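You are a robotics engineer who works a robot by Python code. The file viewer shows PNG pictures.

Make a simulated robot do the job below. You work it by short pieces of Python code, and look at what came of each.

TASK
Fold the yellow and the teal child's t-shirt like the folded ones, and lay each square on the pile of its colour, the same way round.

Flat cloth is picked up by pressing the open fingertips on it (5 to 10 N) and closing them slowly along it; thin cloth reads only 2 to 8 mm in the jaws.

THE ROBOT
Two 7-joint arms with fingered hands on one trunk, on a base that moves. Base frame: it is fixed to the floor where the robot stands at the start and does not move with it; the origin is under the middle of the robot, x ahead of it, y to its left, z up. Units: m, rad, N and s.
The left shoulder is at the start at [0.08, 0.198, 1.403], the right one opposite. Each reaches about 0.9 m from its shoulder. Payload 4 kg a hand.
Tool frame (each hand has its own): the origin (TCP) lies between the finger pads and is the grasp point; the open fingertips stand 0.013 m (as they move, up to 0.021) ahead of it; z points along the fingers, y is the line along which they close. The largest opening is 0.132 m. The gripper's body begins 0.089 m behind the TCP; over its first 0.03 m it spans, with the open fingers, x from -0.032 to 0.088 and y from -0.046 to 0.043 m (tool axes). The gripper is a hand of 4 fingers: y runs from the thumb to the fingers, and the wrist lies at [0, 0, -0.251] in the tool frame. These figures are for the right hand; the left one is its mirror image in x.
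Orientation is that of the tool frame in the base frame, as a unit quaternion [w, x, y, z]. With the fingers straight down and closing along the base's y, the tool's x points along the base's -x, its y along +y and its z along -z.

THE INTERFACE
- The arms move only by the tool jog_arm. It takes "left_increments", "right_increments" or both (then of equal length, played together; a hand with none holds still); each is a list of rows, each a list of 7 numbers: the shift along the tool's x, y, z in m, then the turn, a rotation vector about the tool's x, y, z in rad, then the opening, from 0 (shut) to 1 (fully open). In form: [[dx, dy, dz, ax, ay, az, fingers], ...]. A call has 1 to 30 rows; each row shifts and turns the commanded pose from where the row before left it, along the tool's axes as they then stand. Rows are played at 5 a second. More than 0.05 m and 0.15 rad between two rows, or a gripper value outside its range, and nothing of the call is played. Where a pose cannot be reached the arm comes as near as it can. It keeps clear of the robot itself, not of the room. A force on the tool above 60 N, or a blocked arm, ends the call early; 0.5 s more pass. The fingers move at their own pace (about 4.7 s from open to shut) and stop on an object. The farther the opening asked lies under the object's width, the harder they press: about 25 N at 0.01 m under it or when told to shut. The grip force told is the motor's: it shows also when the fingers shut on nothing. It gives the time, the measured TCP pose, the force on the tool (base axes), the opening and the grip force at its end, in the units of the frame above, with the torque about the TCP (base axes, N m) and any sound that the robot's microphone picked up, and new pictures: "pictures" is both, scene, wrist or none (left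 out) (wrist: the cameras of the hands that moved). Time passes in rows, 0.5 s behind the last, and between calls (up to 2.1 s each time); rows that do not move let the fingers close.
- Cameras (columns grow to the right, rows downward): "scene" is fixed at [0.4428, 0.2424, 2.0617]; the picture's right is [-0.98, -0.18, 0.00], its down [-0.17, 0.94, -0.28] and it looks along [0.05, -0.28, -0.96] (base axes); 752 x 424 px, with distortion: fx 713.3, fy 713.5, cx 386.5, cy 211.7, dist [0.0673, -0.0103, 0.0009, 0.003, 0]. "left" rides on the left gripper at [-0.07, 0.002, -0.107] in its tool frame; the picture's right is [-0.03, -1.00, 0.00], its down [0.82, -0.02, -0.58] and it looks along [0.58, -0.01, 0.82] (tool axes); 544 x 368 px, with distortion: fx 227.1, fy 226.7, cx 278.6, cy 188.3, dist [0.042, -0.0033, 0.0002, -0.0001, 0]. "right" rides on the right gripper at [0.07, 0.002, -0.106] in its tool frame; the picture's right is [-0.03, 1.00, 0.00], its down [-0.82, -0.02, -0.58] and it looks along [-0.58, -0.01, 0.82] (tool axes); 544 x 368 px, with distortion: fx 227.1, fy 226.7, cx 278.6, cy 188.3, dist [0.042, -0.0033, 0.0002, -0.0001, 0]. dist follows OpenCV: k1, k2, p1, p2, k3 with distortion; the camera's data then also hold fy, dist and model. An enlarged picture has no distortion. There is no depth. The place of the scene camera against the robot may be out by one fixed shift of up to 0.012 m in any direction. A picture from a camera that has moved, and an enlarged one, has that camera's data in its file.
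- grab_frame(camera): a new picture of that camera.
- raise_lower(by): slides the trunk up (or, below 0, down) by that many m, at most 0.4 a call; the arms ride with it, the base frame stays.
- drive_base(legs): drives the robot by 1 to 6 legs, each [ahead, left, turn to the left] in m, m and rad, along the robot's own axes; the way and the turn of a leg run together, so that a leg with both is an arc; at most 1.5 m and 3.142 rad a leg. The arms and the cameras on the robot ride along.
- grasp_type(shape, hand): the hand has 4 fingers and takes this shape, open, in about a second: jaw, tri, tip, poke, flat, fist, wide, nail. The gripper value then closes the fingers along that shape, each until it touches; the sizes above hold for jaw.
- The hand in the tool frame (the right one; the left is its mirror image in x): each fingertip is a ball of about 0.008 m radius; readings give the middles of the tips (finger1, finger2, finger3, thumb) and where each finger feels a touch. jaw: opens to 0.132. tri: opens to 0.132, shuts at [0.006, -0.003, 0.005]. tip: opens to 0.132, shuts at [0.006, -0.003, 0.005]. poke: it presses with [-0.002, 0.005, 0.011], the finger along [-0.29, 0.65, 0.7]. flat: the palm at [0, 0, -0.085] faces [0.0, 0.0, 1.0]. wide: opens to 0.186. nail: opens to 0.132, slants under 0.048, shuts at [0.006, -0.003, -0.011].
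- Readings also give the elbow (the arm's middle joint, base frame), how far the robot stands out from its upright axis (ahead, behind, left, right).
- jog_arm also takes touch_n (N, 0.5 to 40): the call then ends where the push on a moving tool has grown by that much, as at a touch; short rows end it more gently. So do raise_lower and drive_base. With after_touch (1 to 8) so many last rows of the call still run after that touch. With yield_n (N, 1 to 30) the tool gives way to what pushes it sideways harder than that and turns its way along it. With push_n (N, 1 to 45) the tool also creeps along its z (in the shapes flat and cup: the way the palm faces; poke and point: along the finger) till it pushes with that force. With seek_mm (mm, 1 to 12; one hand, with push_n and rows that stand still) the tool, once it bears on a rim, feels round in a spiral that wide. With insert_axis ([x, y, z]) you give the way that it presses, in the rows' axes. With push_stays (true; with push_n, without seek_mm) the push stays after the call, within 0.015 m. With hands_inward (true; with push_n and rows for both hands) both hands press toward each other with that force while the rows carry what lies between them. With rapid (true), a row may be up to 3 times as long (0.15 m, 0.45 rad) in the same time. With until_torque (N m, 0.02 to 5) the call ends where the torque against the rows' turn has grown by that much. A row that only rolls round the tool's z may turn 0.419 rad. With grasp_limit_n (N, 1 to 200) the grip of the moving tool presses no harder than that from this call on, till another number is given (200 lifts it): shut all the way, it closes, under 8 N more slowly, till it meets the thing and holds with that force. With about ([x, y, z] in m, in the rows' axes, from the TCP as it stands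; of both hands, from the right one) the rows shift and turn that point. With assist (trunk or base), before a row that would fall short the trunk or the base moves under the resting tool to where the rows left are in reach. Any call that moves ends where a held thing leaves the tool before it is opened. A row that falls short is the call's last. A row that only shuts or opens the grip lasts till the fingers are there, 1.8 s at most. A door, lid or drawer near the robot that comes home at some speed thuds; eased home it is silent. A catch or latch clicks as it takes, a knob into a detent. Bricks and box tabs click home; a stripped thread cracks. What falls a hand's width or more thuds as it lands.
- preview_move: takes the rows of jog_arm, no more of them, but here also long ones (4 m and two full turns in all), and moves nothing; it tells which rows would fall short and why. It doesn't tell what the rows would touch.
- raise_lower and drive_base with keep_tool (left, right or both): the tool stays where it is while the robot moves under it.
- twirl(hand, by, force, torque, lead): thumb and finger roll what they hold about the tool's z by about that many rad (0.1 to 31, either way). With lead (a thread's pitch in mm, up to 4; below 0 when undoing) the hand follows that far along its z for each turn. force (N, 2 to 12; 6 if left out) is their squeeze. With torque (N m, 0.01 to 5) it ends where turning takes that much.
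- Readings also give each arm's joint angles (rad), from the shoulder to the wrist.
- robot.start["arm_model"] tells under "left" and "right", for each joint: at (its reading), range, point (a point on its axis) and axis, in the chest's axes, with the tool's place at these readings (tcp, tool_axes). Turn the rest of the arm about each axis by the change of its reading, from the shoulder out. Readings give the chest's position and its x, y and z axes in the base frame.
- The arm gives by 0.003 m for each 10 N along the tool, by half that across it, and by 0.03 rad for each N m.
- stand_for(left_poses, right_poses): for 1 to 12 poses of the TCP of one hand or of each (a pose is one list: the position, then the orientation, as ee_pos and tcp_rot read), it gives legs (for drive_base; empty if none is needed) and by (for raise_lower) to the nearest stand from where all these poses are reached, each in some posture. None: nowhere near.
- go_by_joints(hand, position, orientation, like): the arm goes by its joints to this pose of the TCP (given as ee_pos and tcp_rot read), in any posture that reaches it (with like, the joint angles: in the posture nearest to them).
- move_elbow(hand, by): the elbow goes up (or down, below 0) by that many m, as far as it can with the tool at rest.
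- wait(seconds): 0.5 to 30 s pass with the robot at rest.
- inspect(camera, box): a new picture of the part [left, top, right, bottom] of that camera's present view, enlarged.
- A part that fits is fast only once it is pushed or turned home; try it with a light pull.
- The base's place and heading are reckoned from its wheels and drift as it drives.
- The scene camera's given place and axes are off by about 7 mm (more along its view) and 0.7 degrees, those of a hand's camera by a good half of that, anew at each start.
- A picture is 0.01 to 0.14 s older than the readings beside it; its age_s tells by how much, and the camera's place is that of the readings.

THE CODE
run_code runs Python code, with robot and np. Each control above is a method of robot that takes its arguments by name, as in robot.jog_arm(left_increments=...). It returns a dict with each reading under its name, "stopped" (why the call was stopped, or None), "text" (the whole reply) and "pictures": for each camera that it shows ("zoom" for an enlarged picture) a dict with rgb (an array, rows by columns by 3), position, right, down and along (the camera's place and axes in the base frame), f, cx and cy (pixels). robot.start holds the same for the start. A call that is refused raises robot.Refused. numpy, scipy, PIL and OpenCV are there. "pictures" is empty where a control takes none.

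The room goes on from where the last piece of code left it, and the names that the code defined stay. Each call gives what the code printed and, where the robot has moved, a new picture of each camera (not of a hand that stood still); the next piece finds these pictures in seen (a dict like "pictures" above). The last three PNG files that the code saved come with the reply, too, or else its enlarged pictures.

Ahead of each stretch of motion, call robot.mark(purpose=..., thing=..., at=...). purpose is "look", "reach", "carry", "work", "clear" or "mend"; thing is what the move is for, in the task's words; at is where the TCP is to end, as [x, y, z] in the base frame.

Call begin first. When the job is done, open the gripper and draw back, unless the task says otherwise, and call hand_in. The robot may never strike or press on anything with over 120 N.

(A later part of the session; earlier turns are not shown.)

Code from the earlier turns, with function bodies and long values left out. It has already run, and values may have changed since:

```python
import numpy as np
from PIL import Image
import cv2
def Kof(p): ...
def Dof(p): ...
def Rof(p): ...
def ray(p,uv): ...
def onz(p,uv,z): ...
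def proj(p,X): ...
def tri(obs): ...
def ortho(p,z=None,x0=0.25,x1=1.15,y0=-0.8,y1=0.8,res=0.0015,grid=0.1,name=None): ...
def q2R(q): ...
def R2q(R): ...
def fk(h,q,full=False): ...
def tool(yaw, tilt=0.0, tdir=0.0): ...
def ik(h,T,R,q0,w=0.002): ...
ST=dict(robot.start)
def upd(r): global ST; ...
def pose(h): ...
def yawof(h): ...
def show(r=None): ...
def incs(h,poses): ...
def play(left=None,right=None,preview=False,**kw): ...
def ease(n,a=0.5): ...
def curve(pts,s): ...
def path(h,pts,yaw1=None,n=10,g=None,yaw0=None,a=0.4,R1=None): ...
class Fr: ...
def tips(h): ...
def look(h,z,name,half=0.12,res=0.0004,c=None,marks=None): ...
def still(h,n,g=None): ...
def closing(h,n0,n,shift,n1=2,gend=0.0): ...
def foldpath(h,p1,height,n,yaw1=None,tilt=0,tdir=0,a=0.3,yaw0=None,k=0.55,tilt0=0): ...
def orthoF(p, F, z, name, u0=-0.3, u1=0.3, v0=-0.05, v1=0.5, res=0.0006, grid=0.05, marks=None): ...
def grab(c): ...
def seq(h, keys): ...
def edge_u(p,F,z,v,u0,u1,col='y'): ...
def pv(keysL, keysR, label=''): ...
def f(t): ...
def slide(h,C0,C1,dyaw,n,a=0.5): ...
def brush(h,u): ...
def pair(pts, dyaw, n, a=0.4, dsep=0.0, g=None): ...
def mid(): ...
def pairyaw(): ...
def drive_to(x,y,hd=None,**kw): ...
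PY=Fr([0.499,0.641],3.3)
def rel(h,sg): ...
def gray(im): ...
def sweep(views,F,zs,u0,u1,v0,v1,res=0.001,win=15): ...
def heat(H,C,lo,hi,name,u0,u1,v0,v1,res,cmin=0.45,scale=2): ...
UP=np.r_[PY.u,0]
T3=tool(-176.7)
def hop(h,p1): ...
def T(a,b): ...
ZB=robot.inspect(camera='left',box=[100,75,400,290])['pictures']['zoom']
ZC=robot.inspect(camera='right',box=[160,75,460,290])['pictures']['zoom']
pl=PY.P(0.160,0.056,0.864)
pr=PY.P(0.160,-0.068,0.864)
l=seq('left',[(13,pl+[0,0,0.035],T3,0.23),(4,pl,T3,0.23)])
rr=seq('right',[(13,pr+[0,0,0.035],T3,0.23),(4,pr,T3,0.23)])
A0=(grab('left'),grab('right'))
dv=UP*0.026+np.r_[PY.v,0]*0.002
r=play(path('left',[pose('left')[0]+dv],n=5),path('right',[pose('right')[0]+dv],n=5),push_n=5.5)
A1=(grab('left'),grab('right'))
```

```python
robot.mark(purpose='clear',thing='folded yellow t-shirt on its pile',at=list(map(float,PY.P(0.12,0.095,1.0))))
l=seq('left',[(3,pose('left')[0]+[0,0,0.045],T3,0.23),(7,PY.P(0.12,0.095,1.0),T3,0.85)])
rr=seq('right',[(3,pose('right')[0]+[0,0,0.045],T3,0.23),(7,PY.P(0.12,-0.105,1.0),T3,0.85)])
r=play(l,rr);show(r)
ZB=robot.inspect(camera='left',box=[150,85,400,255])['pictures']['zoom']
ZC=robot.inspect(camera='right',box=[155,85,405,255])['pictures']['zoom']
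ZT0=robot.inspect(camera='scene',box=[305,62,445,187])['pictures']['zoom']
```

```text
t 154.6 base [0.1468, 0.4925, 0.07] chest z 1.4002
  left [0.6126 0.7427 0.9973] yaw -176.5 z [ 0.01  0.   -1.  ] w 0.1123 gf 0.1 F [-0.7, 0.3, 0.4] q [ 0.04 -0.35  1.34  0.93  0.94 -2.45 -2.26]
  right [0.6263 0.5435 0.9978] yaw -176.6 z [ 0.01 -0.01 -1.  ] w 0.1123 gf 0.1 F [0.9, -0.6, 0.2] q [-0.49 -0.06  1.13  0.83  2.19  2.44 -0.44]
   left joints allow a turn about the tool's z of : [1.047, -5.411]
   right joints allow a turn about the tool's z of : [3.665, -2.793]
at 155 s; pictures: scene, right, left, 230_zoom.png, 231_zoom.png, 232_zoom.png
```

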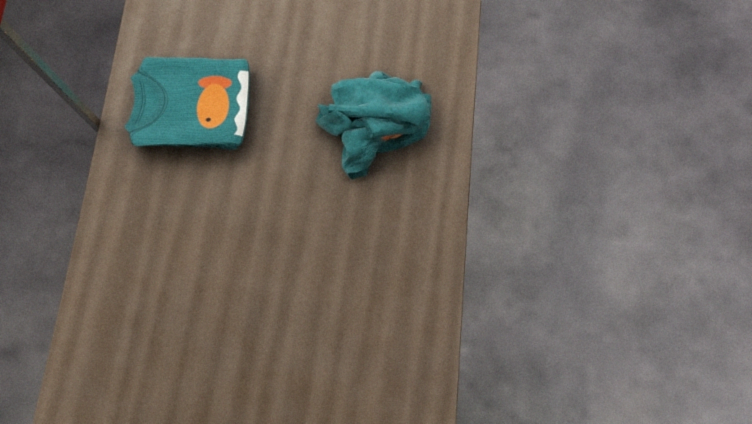

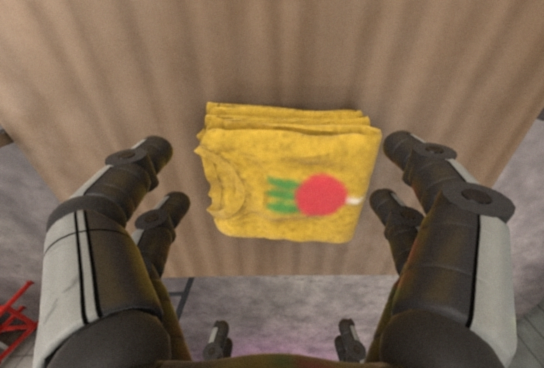

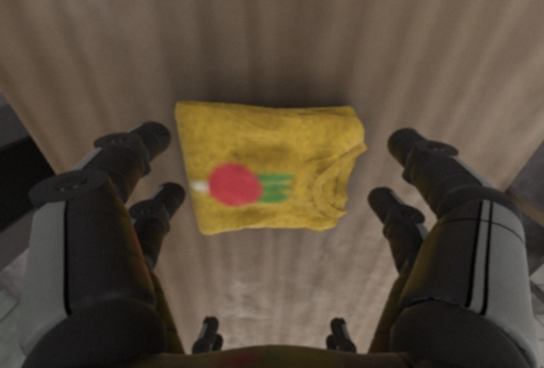

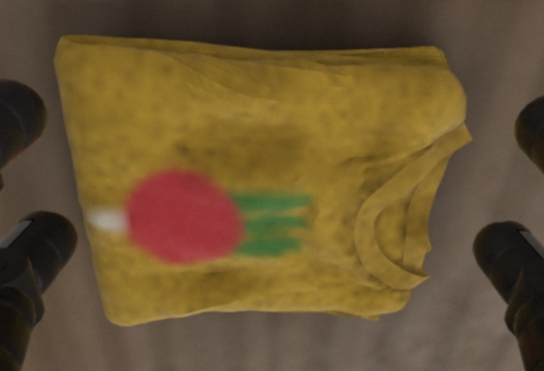

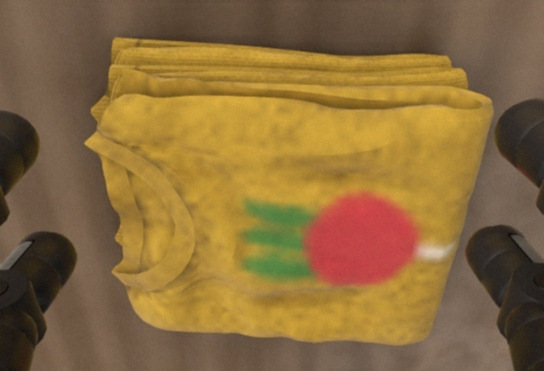

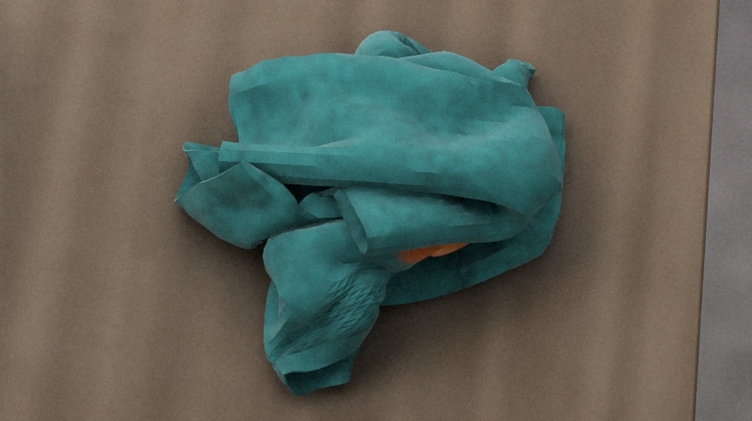

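```python
def enh(im,lo=20,hi=190,s=1.5,gam=0.8):
    x=np.clip((im.astype('f4')-lo*0.3)/(hi-lo*0.3),0,1)**gam*255
    return cv2.resize(x.astype('u1'),None,fx=s,fy=s,interpolation=cv2.INTER_CUBIC)
def zoomavg(cam,box,n=4):
    ps=[robot.inspect(camera=cam,box=box)['pictures']['zoom'] for _ in range(n)]
    p=dict(ps[0]);p['rgb']=np.mean([q['rgb'].astype('f4') for q in ps],0).astype('u1');return p
Za=zoomavg('scene',[312,66,436,136]);Zb=zoomavg('scene',[312,114,436,184])
Image.fromarray(enh(Za['rgb'],hi=160,s=1.8)).save('a.png');Image.fromarray(enh(Zb['rgb'],hi=160,s=1.8)).save('b.png')
```

```text
at 155 s; pictures: a.png, b.png
```

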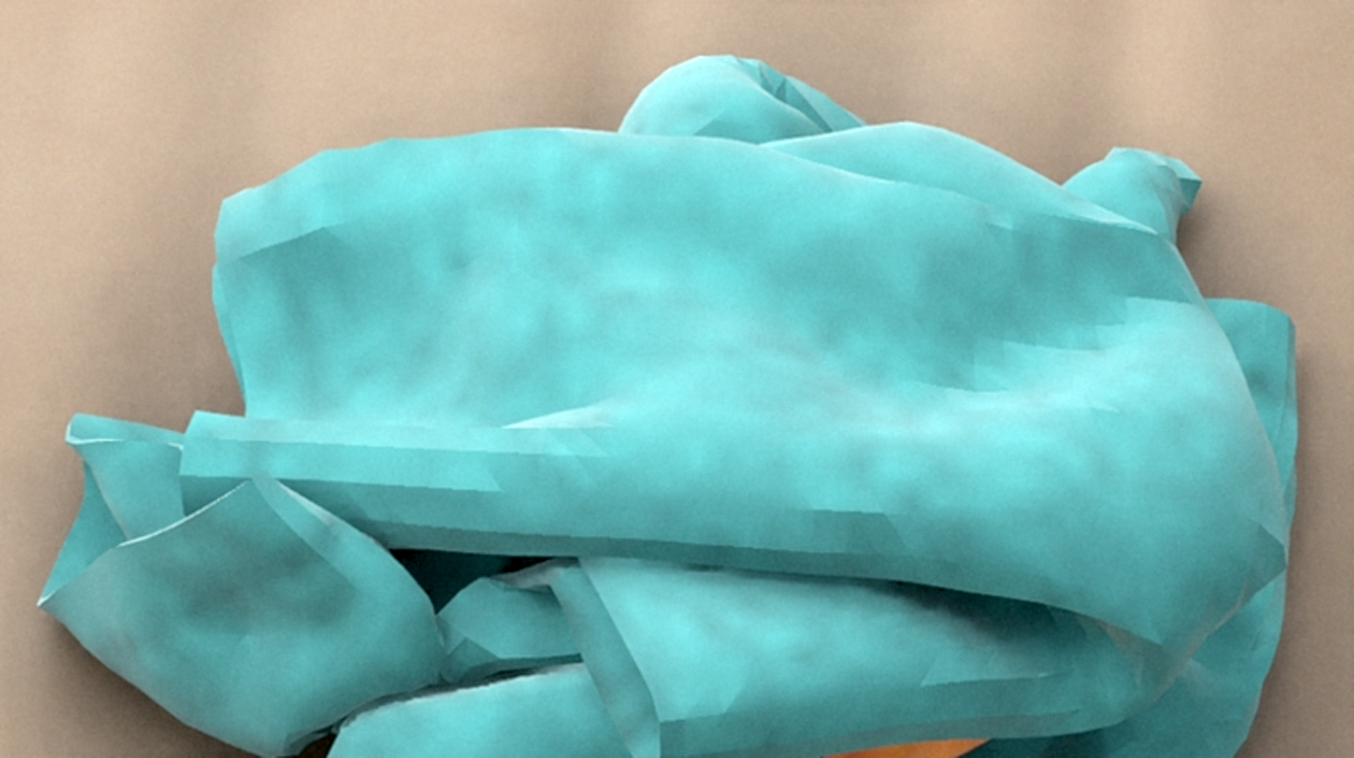

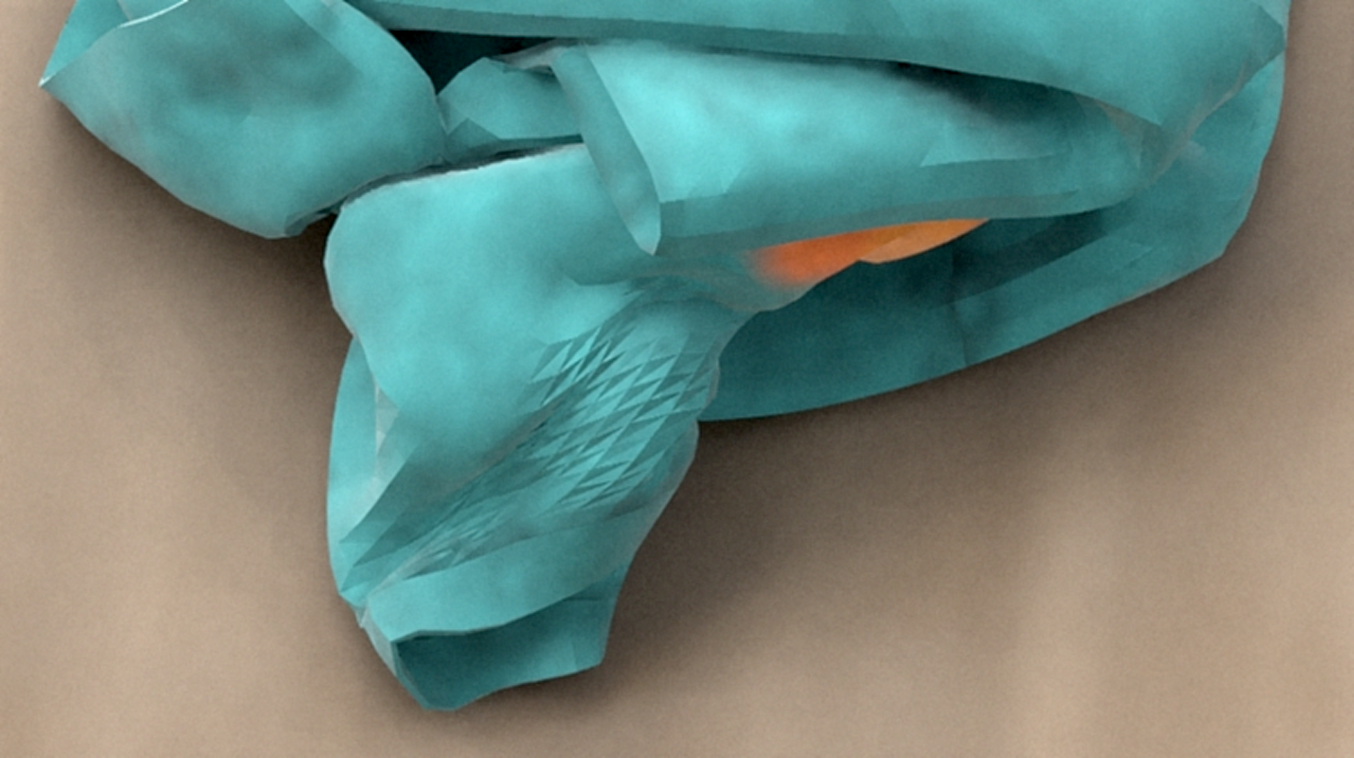

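```python
show()
robot.mark(purpose='reach',thing='teal t-shirt',at=[0.57,-0.2,1.0])
r=drive_to(0.12,0.0,0.085);show(r)
```

```text
t 154.6 base [0.1468, 0.4925, 0.07] chest z 1.4002
  left [0.6126 0.7427 0.9973] yaw -176.5 z [ 0.01  0.   -1.  ] w 0.1123 gf 0.1 F [-0.7, 0.3, 0.4] q [ 0.04 -0.35  1.34  0.93  0.94 -2.45 -2.26]
  right [0.6263 0.5435 0.9978] yaw -176.6 z [ 0.01 -0.01 -1.  ] w 0.1123 gf 0.1 F [0.9, -0.6, 0.2] q [-0.49 -0.06  1.13  0.83  2.19  2.44 -0.44]
t 157.8 base [0.1208, 0.0119, 0.083] chest z 1.4002
  left [0.5847 0.2693 0.9965] yaw -176.1 z [ 0.01  0.   -1.  ] w 0.1123 gf 0.1 F [0.3, -0.3, 0.6] q [ 0.04 -0.35  1.34  0.93  0.94 -2.45 -2.25]
  right [0.5992 0.0707 0.9976] yaw -176.2 z [ 0.01 -0.01 -1.  ] w 0.1123 gf 0.0 F [0.5, -1.3, 0.6] q [-0.5  -0.06  1.14  0.83  2.19  2.44 -0.44]
at 158 s; pictures: scene, right, left
```

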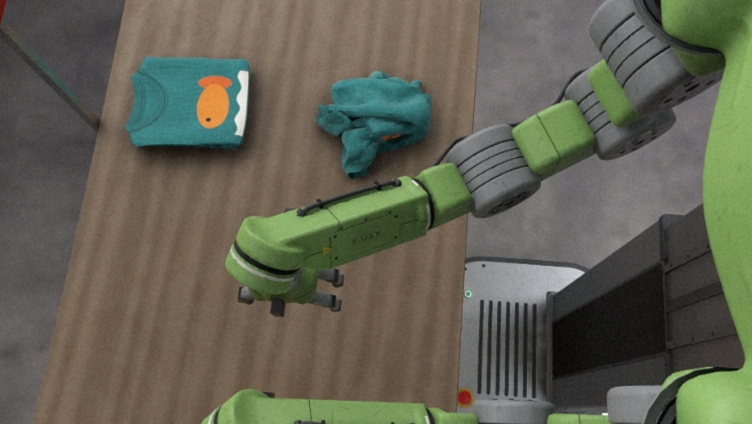

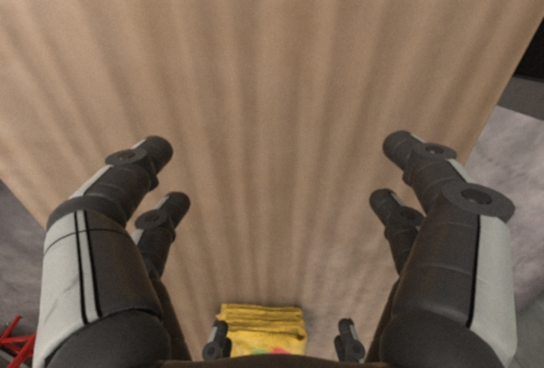

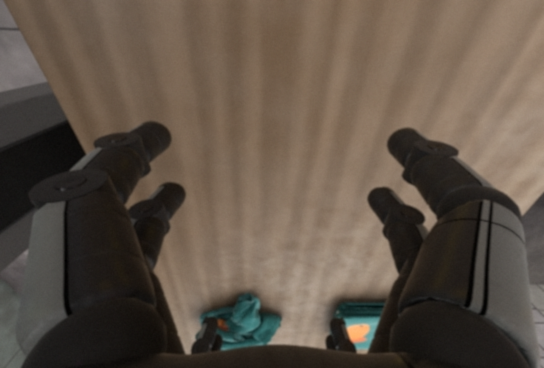

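```python
robot.mark(purpose='reach',thing='teal t-shirt: collar and sleeve',at=[0.59,-0.34,1.0])
l=path('left',[[0.565,-0.06,0.96]],yaw1=-176,n=13,g=1.0);rr=path('right',[[0.575,-0.345,1.0]],yaw1=-176,n=13,g=1.0)
play(l,rr,preview=True)
r=play(l,rr);show(r)
```

```text
every row is in reach
left fingertips at the last pose, as now bent (base frame): [[0.5, -0.049, 0.954], [0.502, -0.085, 0.954], [0.629, -0.076, 0.954], [0.627, -0.04, 0.955]]
right fingertips at the last pose, as now bent (base frame): [[0.512, -0.369, 0.994], [0.51, -0.333, 0.994], [0.638, -0.325, 0.994], [0.64, -0.36, 0.994]]
t 161.5 base [0.1208, 0.0115, 0.083] chest z 1.4002
  left [ 0.5648 -0.0628  0.9602] yaw -176.1 z [-0.  0. -1.] w 0.1318 gf 0.0 F [0.0, 0.8, 0.3] q [-0.71 -0.02  1.16  0.61  0.76 -2.17 -1.68]
  right [ 0.5747 -0.3494  0.9995] yaw -176.2 z [-0.  0. -1.] w 0.1318 gf 0.1 F [1.5, -0.2, 1.2] q [ 0.52 -0.42  1.46  0.85  2.23  2.41 -1.43]
   left joints allow a turn about the tool's z of : [1.396, -4.712]
   right joints allow a turn about the tool's z of : [4.712, -1.571]
at 162 s; pictures: scene, right, left
```

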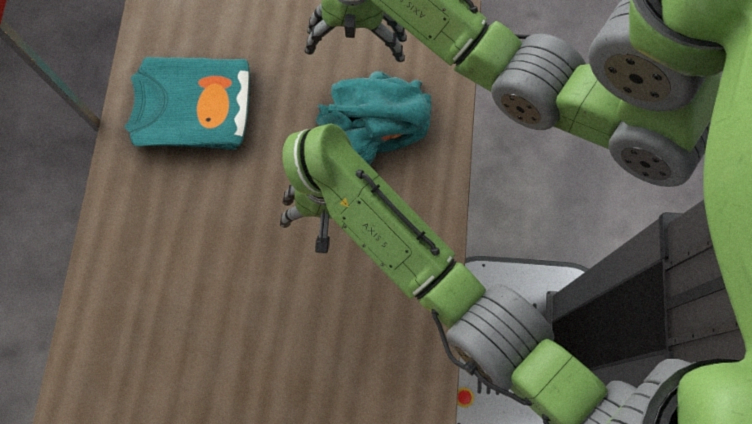

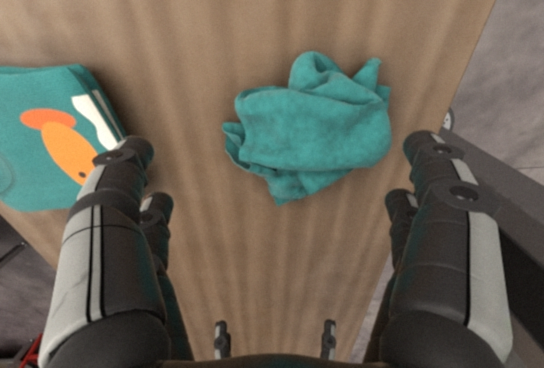

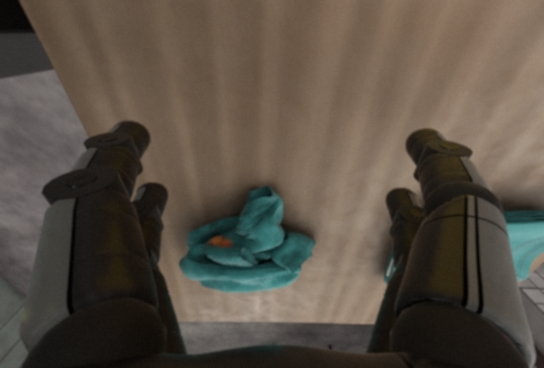

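```python
HLp=zoomavg('left',[170,175,330,305]);HRp=zoomavg('right',[205,40,405,215])
Image.fromarray(enh(HLp['rgb'],hi=130,s=2.2)[::-1,::-1]).save('a.png');Image.fromarray(enh(HRp['rgb'],hi=190,s=2.2)[::-1,::-1]).save('b.png')
```

```text
at 162 s; pictures: a.png, b.png
```

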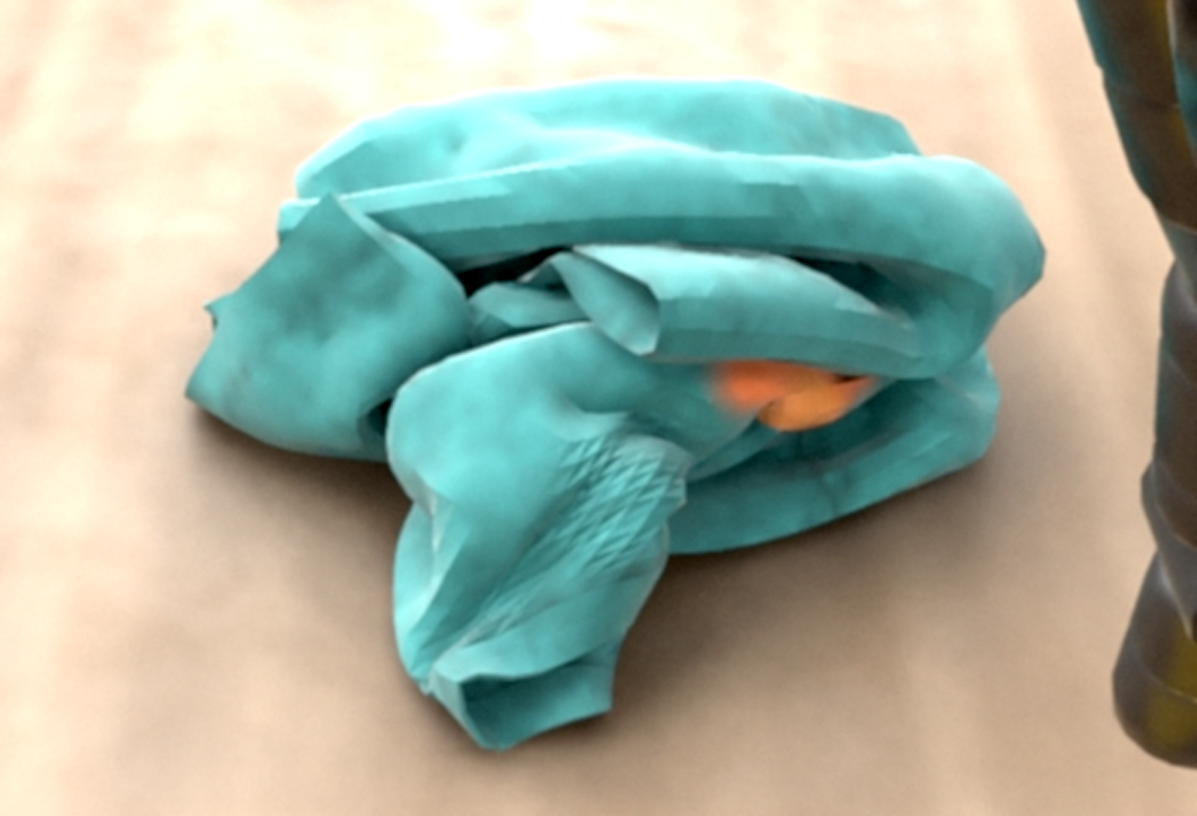

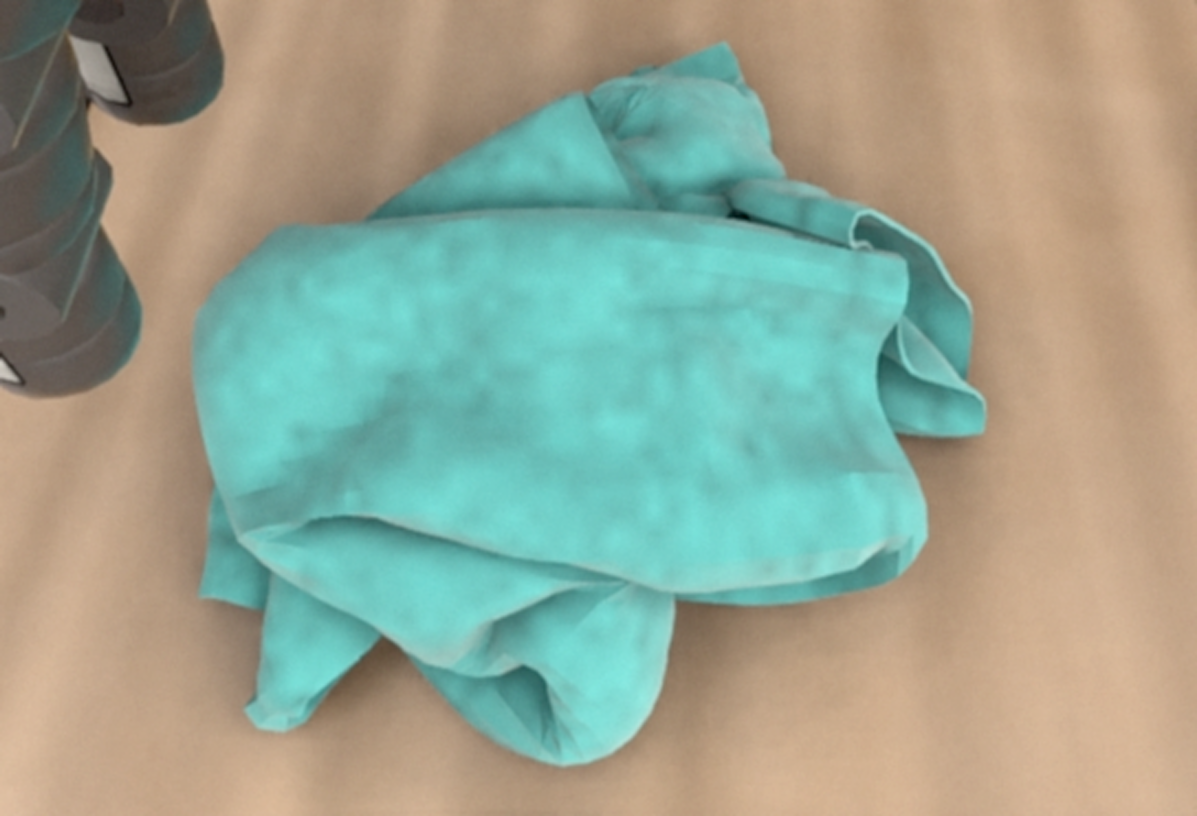

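```python
fl=lambda x,y:((544*2.2-x)/2.2-0.5,(371*2.2-y)/2.2-0.5)
sc=lambda x,y:(x/1.8,y/1.8)
pts={'sleeve tip':[(HLp,fl(188,395)),(HRp,fl(970,305)),(Za,sc(40,605))],
     'sleeve top':[(HLp,fl(333,195)),(HRp,fl(860,212)),(Za,sc(255,480))],
     'collar end':[(HLp,fl(497,749)),(HRp,fl(727,42)),(Zb,sc(440,710))],
     'fold tip':[(HLp,fl(648,353)),(HRp,fl(585,95)),(Zb,sc(655,252))]}
D=[]
for k,o in pts.items():
    X,e=tri(o[:2]);s_=onz(o[2][0],[o[2][1]],X[2])[0];D.append(s_-X);print(k,X,np.round(e[0],4),'scene-hand',s_-X)
SO=np.median(D,0);print(SO)
def sfix(p):
    q=dict(p);q['position']=np.array(p['position'])-SO;return q
for nm,a,b in [('corner',(611,710),(603,662)),('band L',(462,683),(397,641)),('band R',(612,645),(612,590)),('band base L',(428,688),(365,607)),('band base R',(655,545),(660,490)),('hump',(400,400),(340,215))]:
    print(nm,tri([(HLp,fl(*a)),(sfix(Zb),sc(*b))]))
```

```text
sleeve tip [ 0.6456 -0.274   0.8122] 0.001 scene-hand [0.0281 0.0033 0.    ]
sleeve top [ 0.6058 -0.2784  0.8709] 0.0016 scene-hand [0.0264 0.0031 0.    ]
collar end [ 0.5639 -0.1719  0.8088] 0.0063 scene-hand [ 0.0193  0.0009 -0.    ]
fold tip [ 0.5322 -0.2389  0.8639] 0.0002 scene-hand [0.0251 0.0004 0.    ]
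[0.0257 0.002  0.    ]
corner (array([ 0.5323, -0.1885,  0.8037]), [np.float64(0.00029670045665899843), np.float64(0.0002967004566589464)])
band L (array([ 0.5659, -0.1799,  0.8212]), [np.float64(0.0002678996441201093), np.float64(0.00026789964412023246)])
band R (array([ 0.5328, -0.1981,  0.8147]), [np.float64(0.0009536028462936302), np.float64(0.0009536028462935722)])
band base L (array([ 0.5743, -0.1907,  0.8041]), [np.float64(3.0835969725875106e-05), np.float64(3.083596972561037e-05)])
band base R (array([ 0.5261, -0.2098,  0.8358]), [np.float64(0.0008119012803902585), np.float64(0.0008119012803901711)])
hump (array([ 0.5871, -0.2475,  0.8389]), [np.float64(0.0009362944988154484), np.float64(0.000936294498815423)])
at 162 s; pictures: none, as the robot has not moved
```

```python
pl=np.array([0.553,-0.180,0.818])
robot.mark(purpose='reach',thing='teal t-shirt: collar',at=list(map(float,pl)))
l=path('left',[[0.554,-0.165,0.89],pl+[0,0,0.03],pl],yaw1=-176,n=13,g=0.44,a=0.7)
play(l,None,preview=True)
r=play(l,None);show(r)
Zl=robot.inspect(camera='left',box=[160,80,400,300])
```

```text
every row is in reach
left fingertips at the last pose, as now bent (base frame): [[0.479, -0.167, 0.813], [0.48, -0.203, 0.813], [0.629, -0.192, 0.813], [0.626, -0.156, 0.813]]
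t 164.7 base [0.1208, 0.0115, 0.083] chest z 1.4002
  left [ 0.5543 -0.1798  0.8181] yaw -176.1 z [-0.  0. -1.] w 0.0577 gf 0.0 F [0.2, 0.3, 1.2] q [-0.9   0.66  0.28  0.32  0.43 -1.49 -1.82]
  right [ 0.5748 -0.3494  0.9995] yaw -176.2 z [-0.  0. -1.] w 0.1318 gf 0.0 F [1.5, -0.2, 1.2] q [ 0.52 -0.42  1.46  0.85  2.23  2.41 -1.42]
   left joints allow a turn about the tool's z of : [1.222, -4.887]
at 165 s; pictures: scene, left, 257_zoom.png
```

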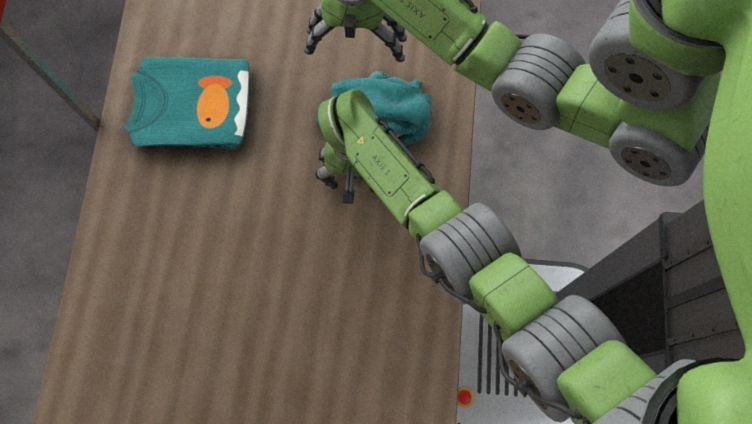

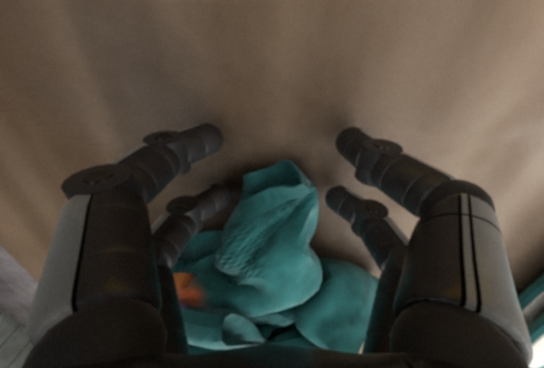

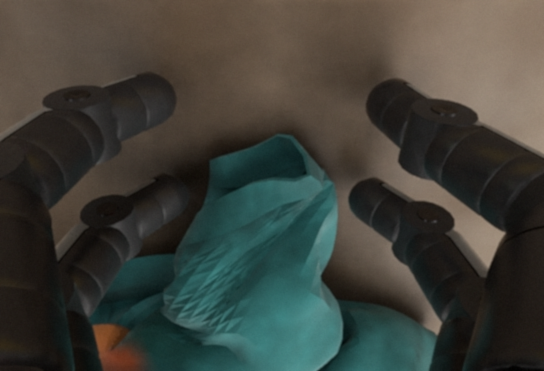

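```python
r=play(closing('left',4,11,[0,-0.004,0]),None,push_n=4);show(r);print(ST['left_fingertips'])
robot.mark(purpose='work',thing='teal t-shirt: lift it by the collar so that it falls open',at=[0.62,-0.02,1.3])
r=play(path('left',[[0.556,-0.165,0.93]],n=6),None);show(r)
```

```text
STOPPED: stopped in row 14 (left hand): the held thing left the tool; the commanded pose is now the measured one
t 169.7 base [0.1208, 0.0115, 0.083] chest z 1.4002
  left [ 0.5551 -0.1831  0.8117] yaw -176.1 z [-0.  0. -1.] w 0.0074 gf 16.6 F [0.2, 1.2, 3.4] q [-0.9   0.74  0.18  0.29  0.41 -1.44 -1.84]
  right [ 0.5747 -0.3493  0.9996] yaw -176.2 z [-0.  0. -1.] w 0.1318 gf 0.1 F [1.9, -2.0, 0.1] q [ 0.52 -0.42  1.46  0.85  2.23  2.41 -1.42]
   left_touch : [None, [0.0189, 0.0074, 0.0116], [0.0182, -0.0065, 0.0122], None]
   left joints allow a turn about the tool's z of : [1.047, -4.887]
   stopped in row 14 (left hand) : the held thing left the tool; the commanded pose is now the measured one
[[-0.018, 0.0036, 0.0017], [0.019, 0.0088, 0.0032], [0.0179, -0.01, 0.0028], [-0.0182, -0.007, 0.003]]
t 171.4 base [0.1208, 0.0115, 0.083] chest z 1.4002
  left [ 0.5556 -0.1638  0.9303] yaw -176.1 z [ 0.  0. -1.] w 0.0 gf 25.6 F [-0.4, 1.4, 0.6] q [-0.88  0.33  0.86  0.41  0.63 -1.94 -1.65]
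  right [ 0.5747 -0.3493  0.9995] yaw -176.2 z [-0.  0. -1.] w 0.1318 gf 0.0 F [2.1, -1.4, -0.5] q [ 0.52 -0.42  1.46  0.85  2.23  2.41 -1.42]
   left joints allow a turn about the tool's z of : [1.396, -4.712]
at 171 s; pictures: scene, left
```

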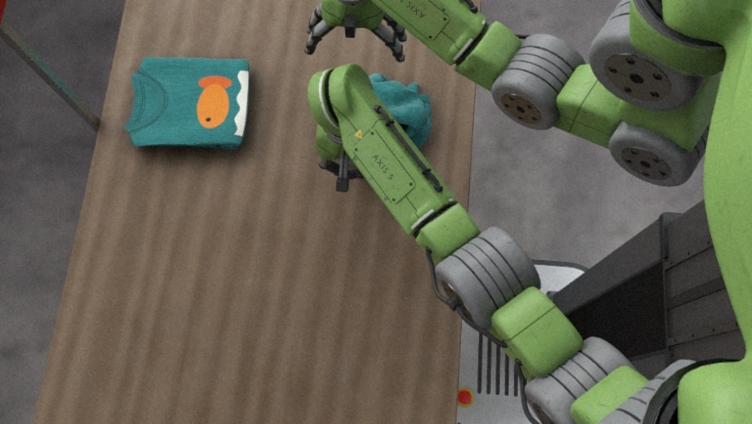

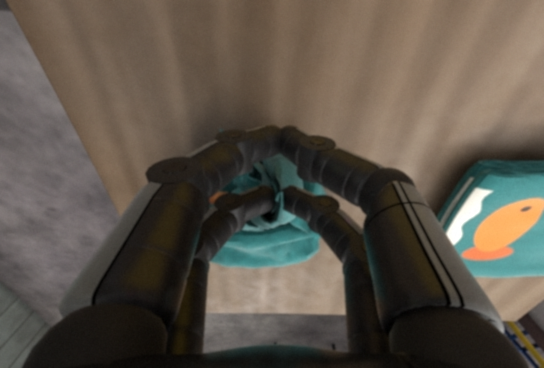

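```python
print(ST['left_fingertips'])
HLp=zoomavg('left',[190,130,360,280],2);HRp=zoomavg('right',[195,40,415,340],2)
Image.fromarray(enh(HLp['rgb'],hi=130,s=2.0)[::-1,::-1]).save('a.png');Image.fromarray(enh(HRp['rgb'],hi=190,s=2.0)[::-1,::-1]).save('b.png')
```

```text
[[-0.0183, 0.0042, 0.006], [0.0182, 0.0082, 0.0037], [0.0185, -0.0078, 0.0041], [-0.0181, -0.0053, 0.0051]]
at 172 s; pictures: a.png, b.png
```

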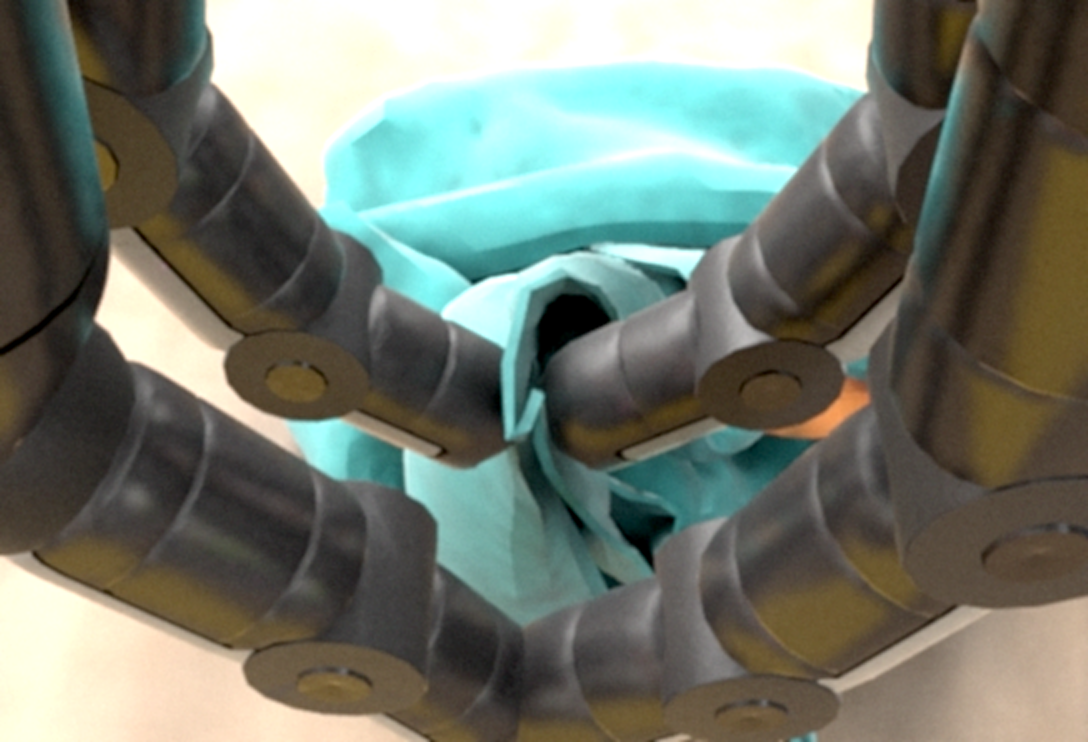

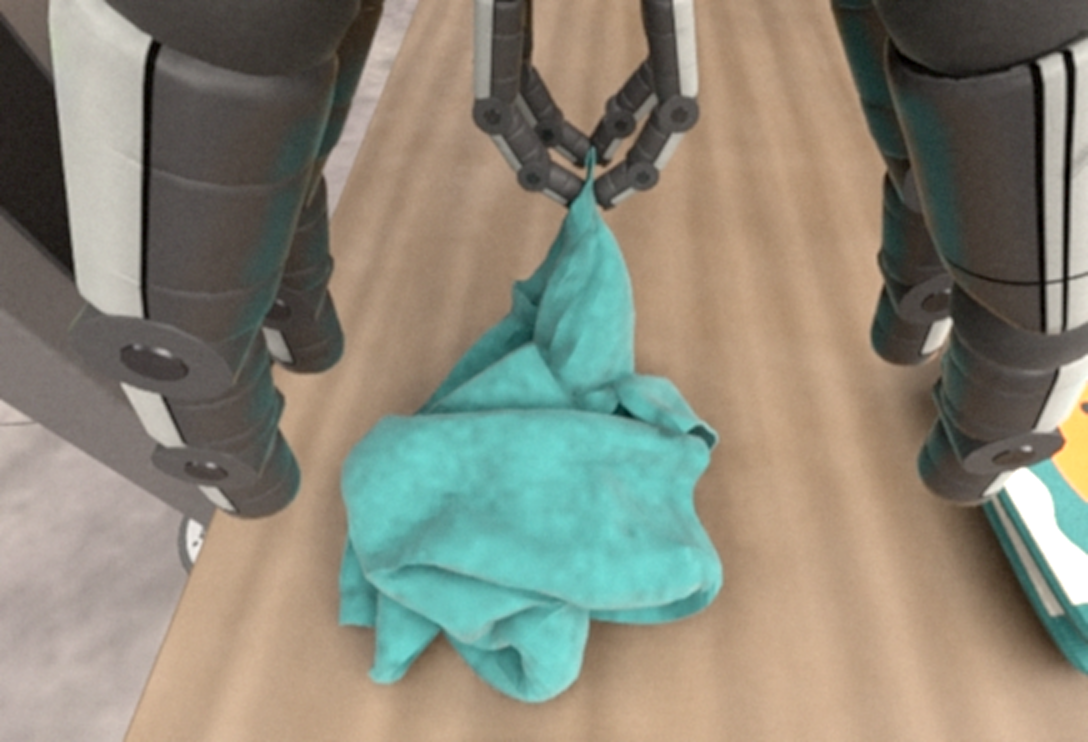

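```python
l=path('left',[[0.565,-0.13,1.08],[0.61,-0.06,1.31]],n=22,R1=tool(-176,38,-30),a=0.4)
play(l,None,preview=True)
r=play(l,None);show(r)
r=upd(robot.wait(seconds=1.0))
Ra=grab('right');Image.fromarray(enh(Ra['rgb'],hi=200,s=2.0)[::-1,::-1]).save('b.png')
```

```text
every row is in reach
left fingertips at the last pose, as now bent (base frame): [[0.609, -0.045, 1.297], [0.604, -0.079, 1.309], [0.617, -0.076, 1.317], [0.617, -0.044, 1.301]]
t 177.0 base [0.1208, 0.0115, 0.083] chest z 1.3961
  left [ 0.6096 -0.0599  1.3093] yaw -169.3 z [ 0.53 -0.31 -0.79] w 0.0 gf 25.2 F [0.6, 0.2, -0.8] q [-0.68 -0.07  1.68  0.96  0.9  -2.45 -1.56]
  right [ 0.5748 -0.3493  0.9995] yaw -176.2 z [-0.  0. -1.] w 0.1318 gf 0.1 F [0.8, -1.6, -0.4] q [ 0.52 -0.42  1.47  0.84  2.22  2.42 -1.44]
   left joints allow a turn about the tool's z of : [1.745, -4.538]
at 178 s; pictures: scene, left, b.png
```

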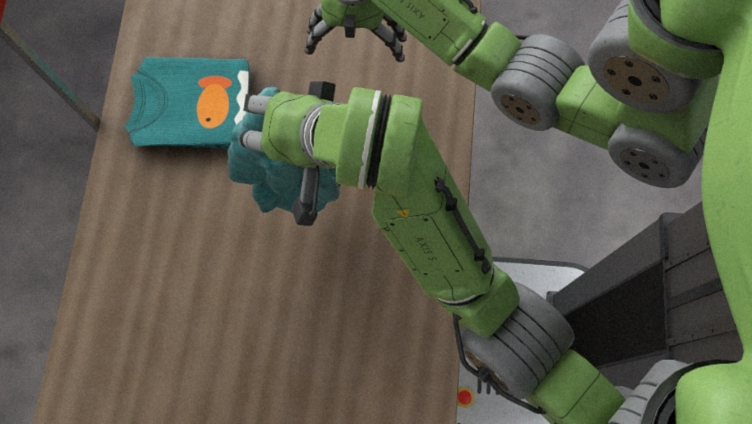

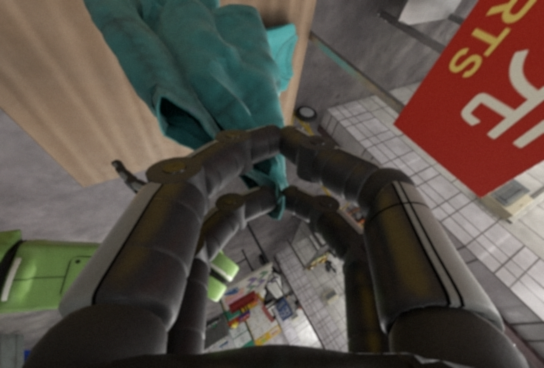

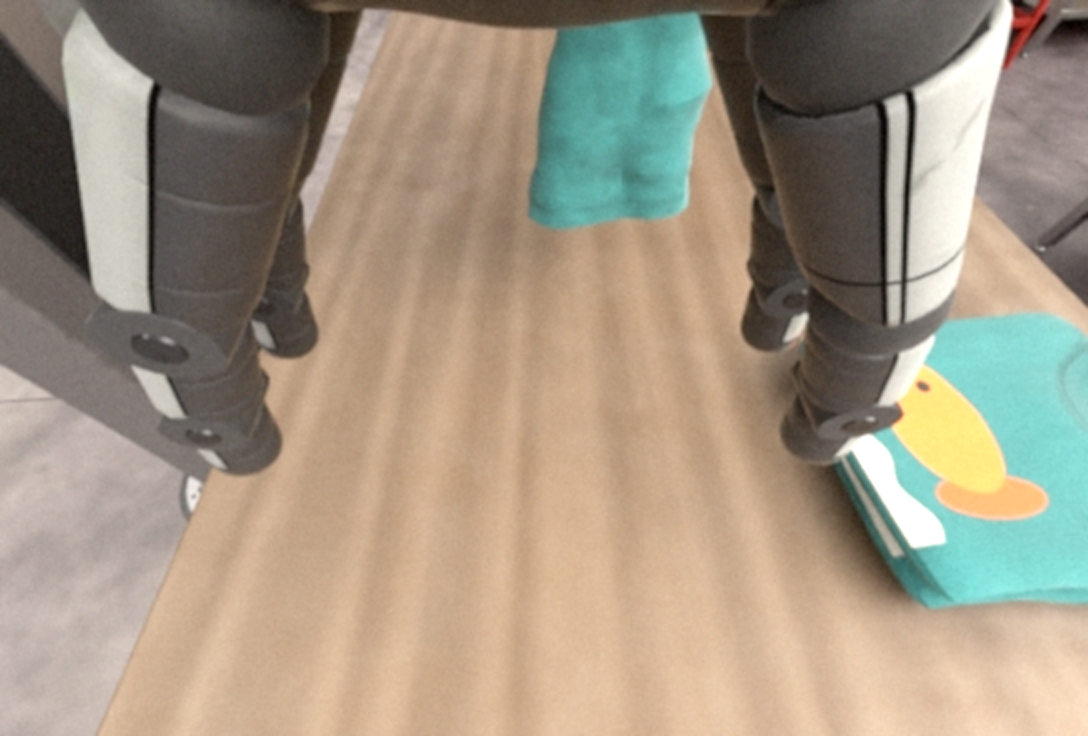

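```python
robot.mark(purpose='look',thing='teal t-shirt as it hangs',at=[0.56,-0.31,1.08])
rr=path('right',[[0.56,-0.31,1.08]],n=9,R1=tool(-180,54,86),a=0.3)
play(None,rr,preview=True)
r=play(None,rr);show(r)
Rb=zoomavg('right',[130,10,430,368],2)
Image.fromarray(enh(Rb['rgb'],hi=170,s=2.4)[::-1,::-1]).save('b.png')
La=zoomavg('left',[60,0,340,230],2)
Image.fromarray(enh(La['rgb'],hi=130,s=2.0)).save('a.png')
```

```text
right hand would fall short: row 7, 8, 9 (row 7: joint 3, 6 at its end (1 is at the shoulder); short by 0.006 m and 0.052 rad; no clear posture reaches the last pose from here; it does with the base -0.1 m ahead and 0.0 to the left; it does with the tool turned by [0.0, -0.157, -0.209] rad about the base axes; with assist the robot looks for a place from which the rows are in reach)
right fingertips at the last pose, as now bent (base frame): [[0.487, -0.312, 1.058], [0.486, -0.291, 1.088], [0.634, -0.295, 1.096], [0.635, -0.316, 1.067]]
t 180.5 base [0.1208, 0.0115, 0.083] chest z 1.3961
  left [ 0.6095 -0.06    1.3093] yaw -169.1 z [ 0.53 -0.31 -0.79] w 0.0 gf 25.0 F [0.4, -0.1, -0.9] q [-0.67 -0.07  1.68  0.96  0.9  -2.45 -1.56]
  right [ 0.5653 -0.3183  1.0592] yaw -179.9 z [ 0.04  0.65 -0.76] w 0.1318 gf 0.0 F [-1.2, 0.9, 0.6] q [ 0.81 -0.14  1.66  0.15  2.45  2.88 -1.87]
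   right hand out of reach, approached as far as the arm can : row 7 (row 7: joint 3, 6 at its end (1 is at the shoulder); short by 0.006 m and 0.052 rad)
   right joints allow a turn about the tool's z of : [4.712, -1.047]
at 181 s; pictures: scene, right, b.png, a.png
```

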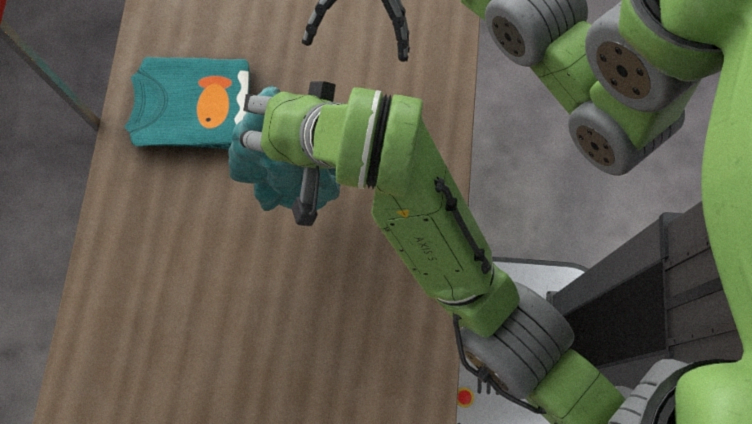

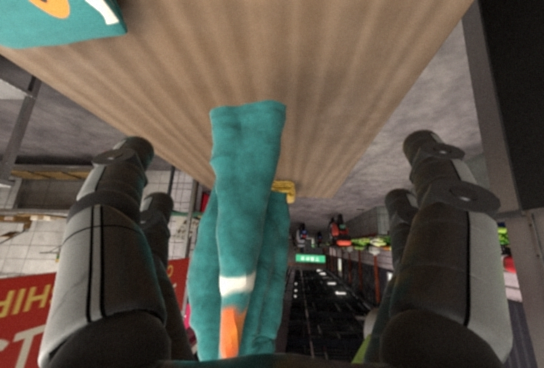

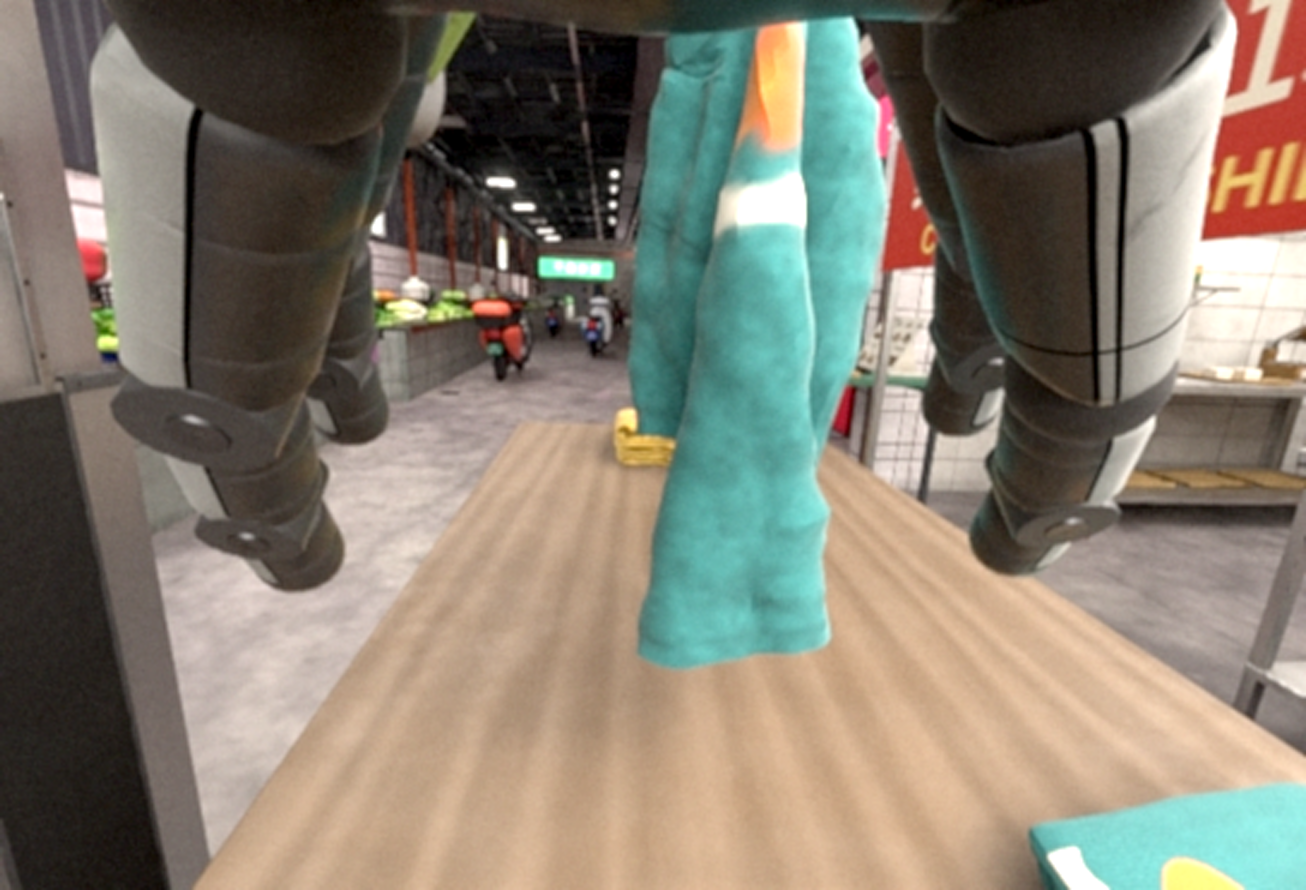

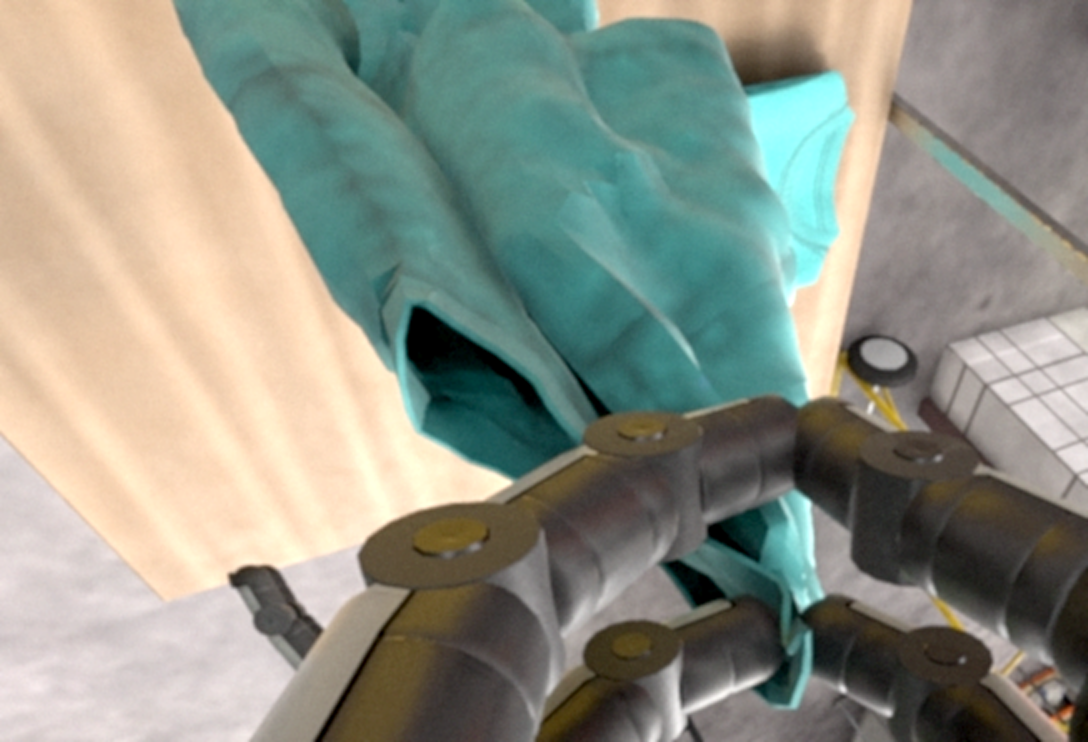

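```python
def okay(l,r_,**kw):
    t=play(l,r_,preview=True)['text'] if False else robot.preview_move(**({'left_increments':incs('left',l)} if l is not None else {}),**({'right_increments':incs('right',r_)} if r_ is not None else {}))['text']
    good='every row is in reach' in t
    if not good: print('NOT OK:',' / '.join(x for x in t.split('\n') if 'fingertips' not in x))
    return good
robot.mark(purpose='work',thing='teal t-shirt: lay it out face down',at=[0.53,-0.10,0.83])
l=path('left',[[0.79,0.26,1.30]],n=15,R1=tool(-209,36,3),a=0.9)
rr=path('right',[[0.52,-0.36,1.0]],n=15,R1=tool(-176),a=0.5)
if okay(l,rr):
    r=play(l,rr);show(r)
    l=path('left',[[0.745,0.195,1.21],[0.535,-0.095,0.835]],n=24,R1=tool(-209),a=0.3)
    if okay(l,None):
        r=play(l,None);show(r)
Ra=grab('right');Image.fromarray(enh(Ra['rgb'],hi=200,s=2.0)[::-1,::-1]).save('b.png')
```

```text
t 184.7 base [0.1208, 0.0115, 0.083] chest z 1.4016
  left [0.7903 0.2598 1.2997] yaw 145.3 z [ 0.59  0.03 -0.81] w 0.0 gf 24.4 F [0.3, 0.6, -1.1] q [ 0.    0.49  1.02  1.    0.92 -2.4  -2.81]
  right [ 0.5191 -0.3596  1.0005] yaw -176.1 z [-0. -0. -1.] w 0.1318 gf 0.0 F [0.7, 0.4, 1.5] q [ 0.62 -0.69  1.61  0.94  2.26  2.37 -1.49]
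   left joints allow a turn about the tool's z of : [0.524, -6.109]
   right joints allow a turn about the tool's z of : [4.887, -1.396]
t 190.0 base [0.1208, 0.0115, 0.083] chest z 1.4016
  left [ 0.5337 -0.0953  0.836 ] yaw 151.0 z [ 0.  0. -1.] w 0.0 gf 24.8 F [0.6, 0.7, 0.6] q [-0.81  0.14  0.59  0.81  0.59 -1.86 -2.33]
  right [ 0.519  -0.3606  1.0001] yaw -176.1 z [-0. -0. -1.] w 0.1318 gf 0.0 F [0.8, 0.6, 1.4] q [ 0.62 -0.69  1.61  0.93  2.25  2.37 -1.49]
   left joints allow a turn about the tool's z of : [0.698, -5.411]
at 190 s; pictures: scene, right, left, b.png
```

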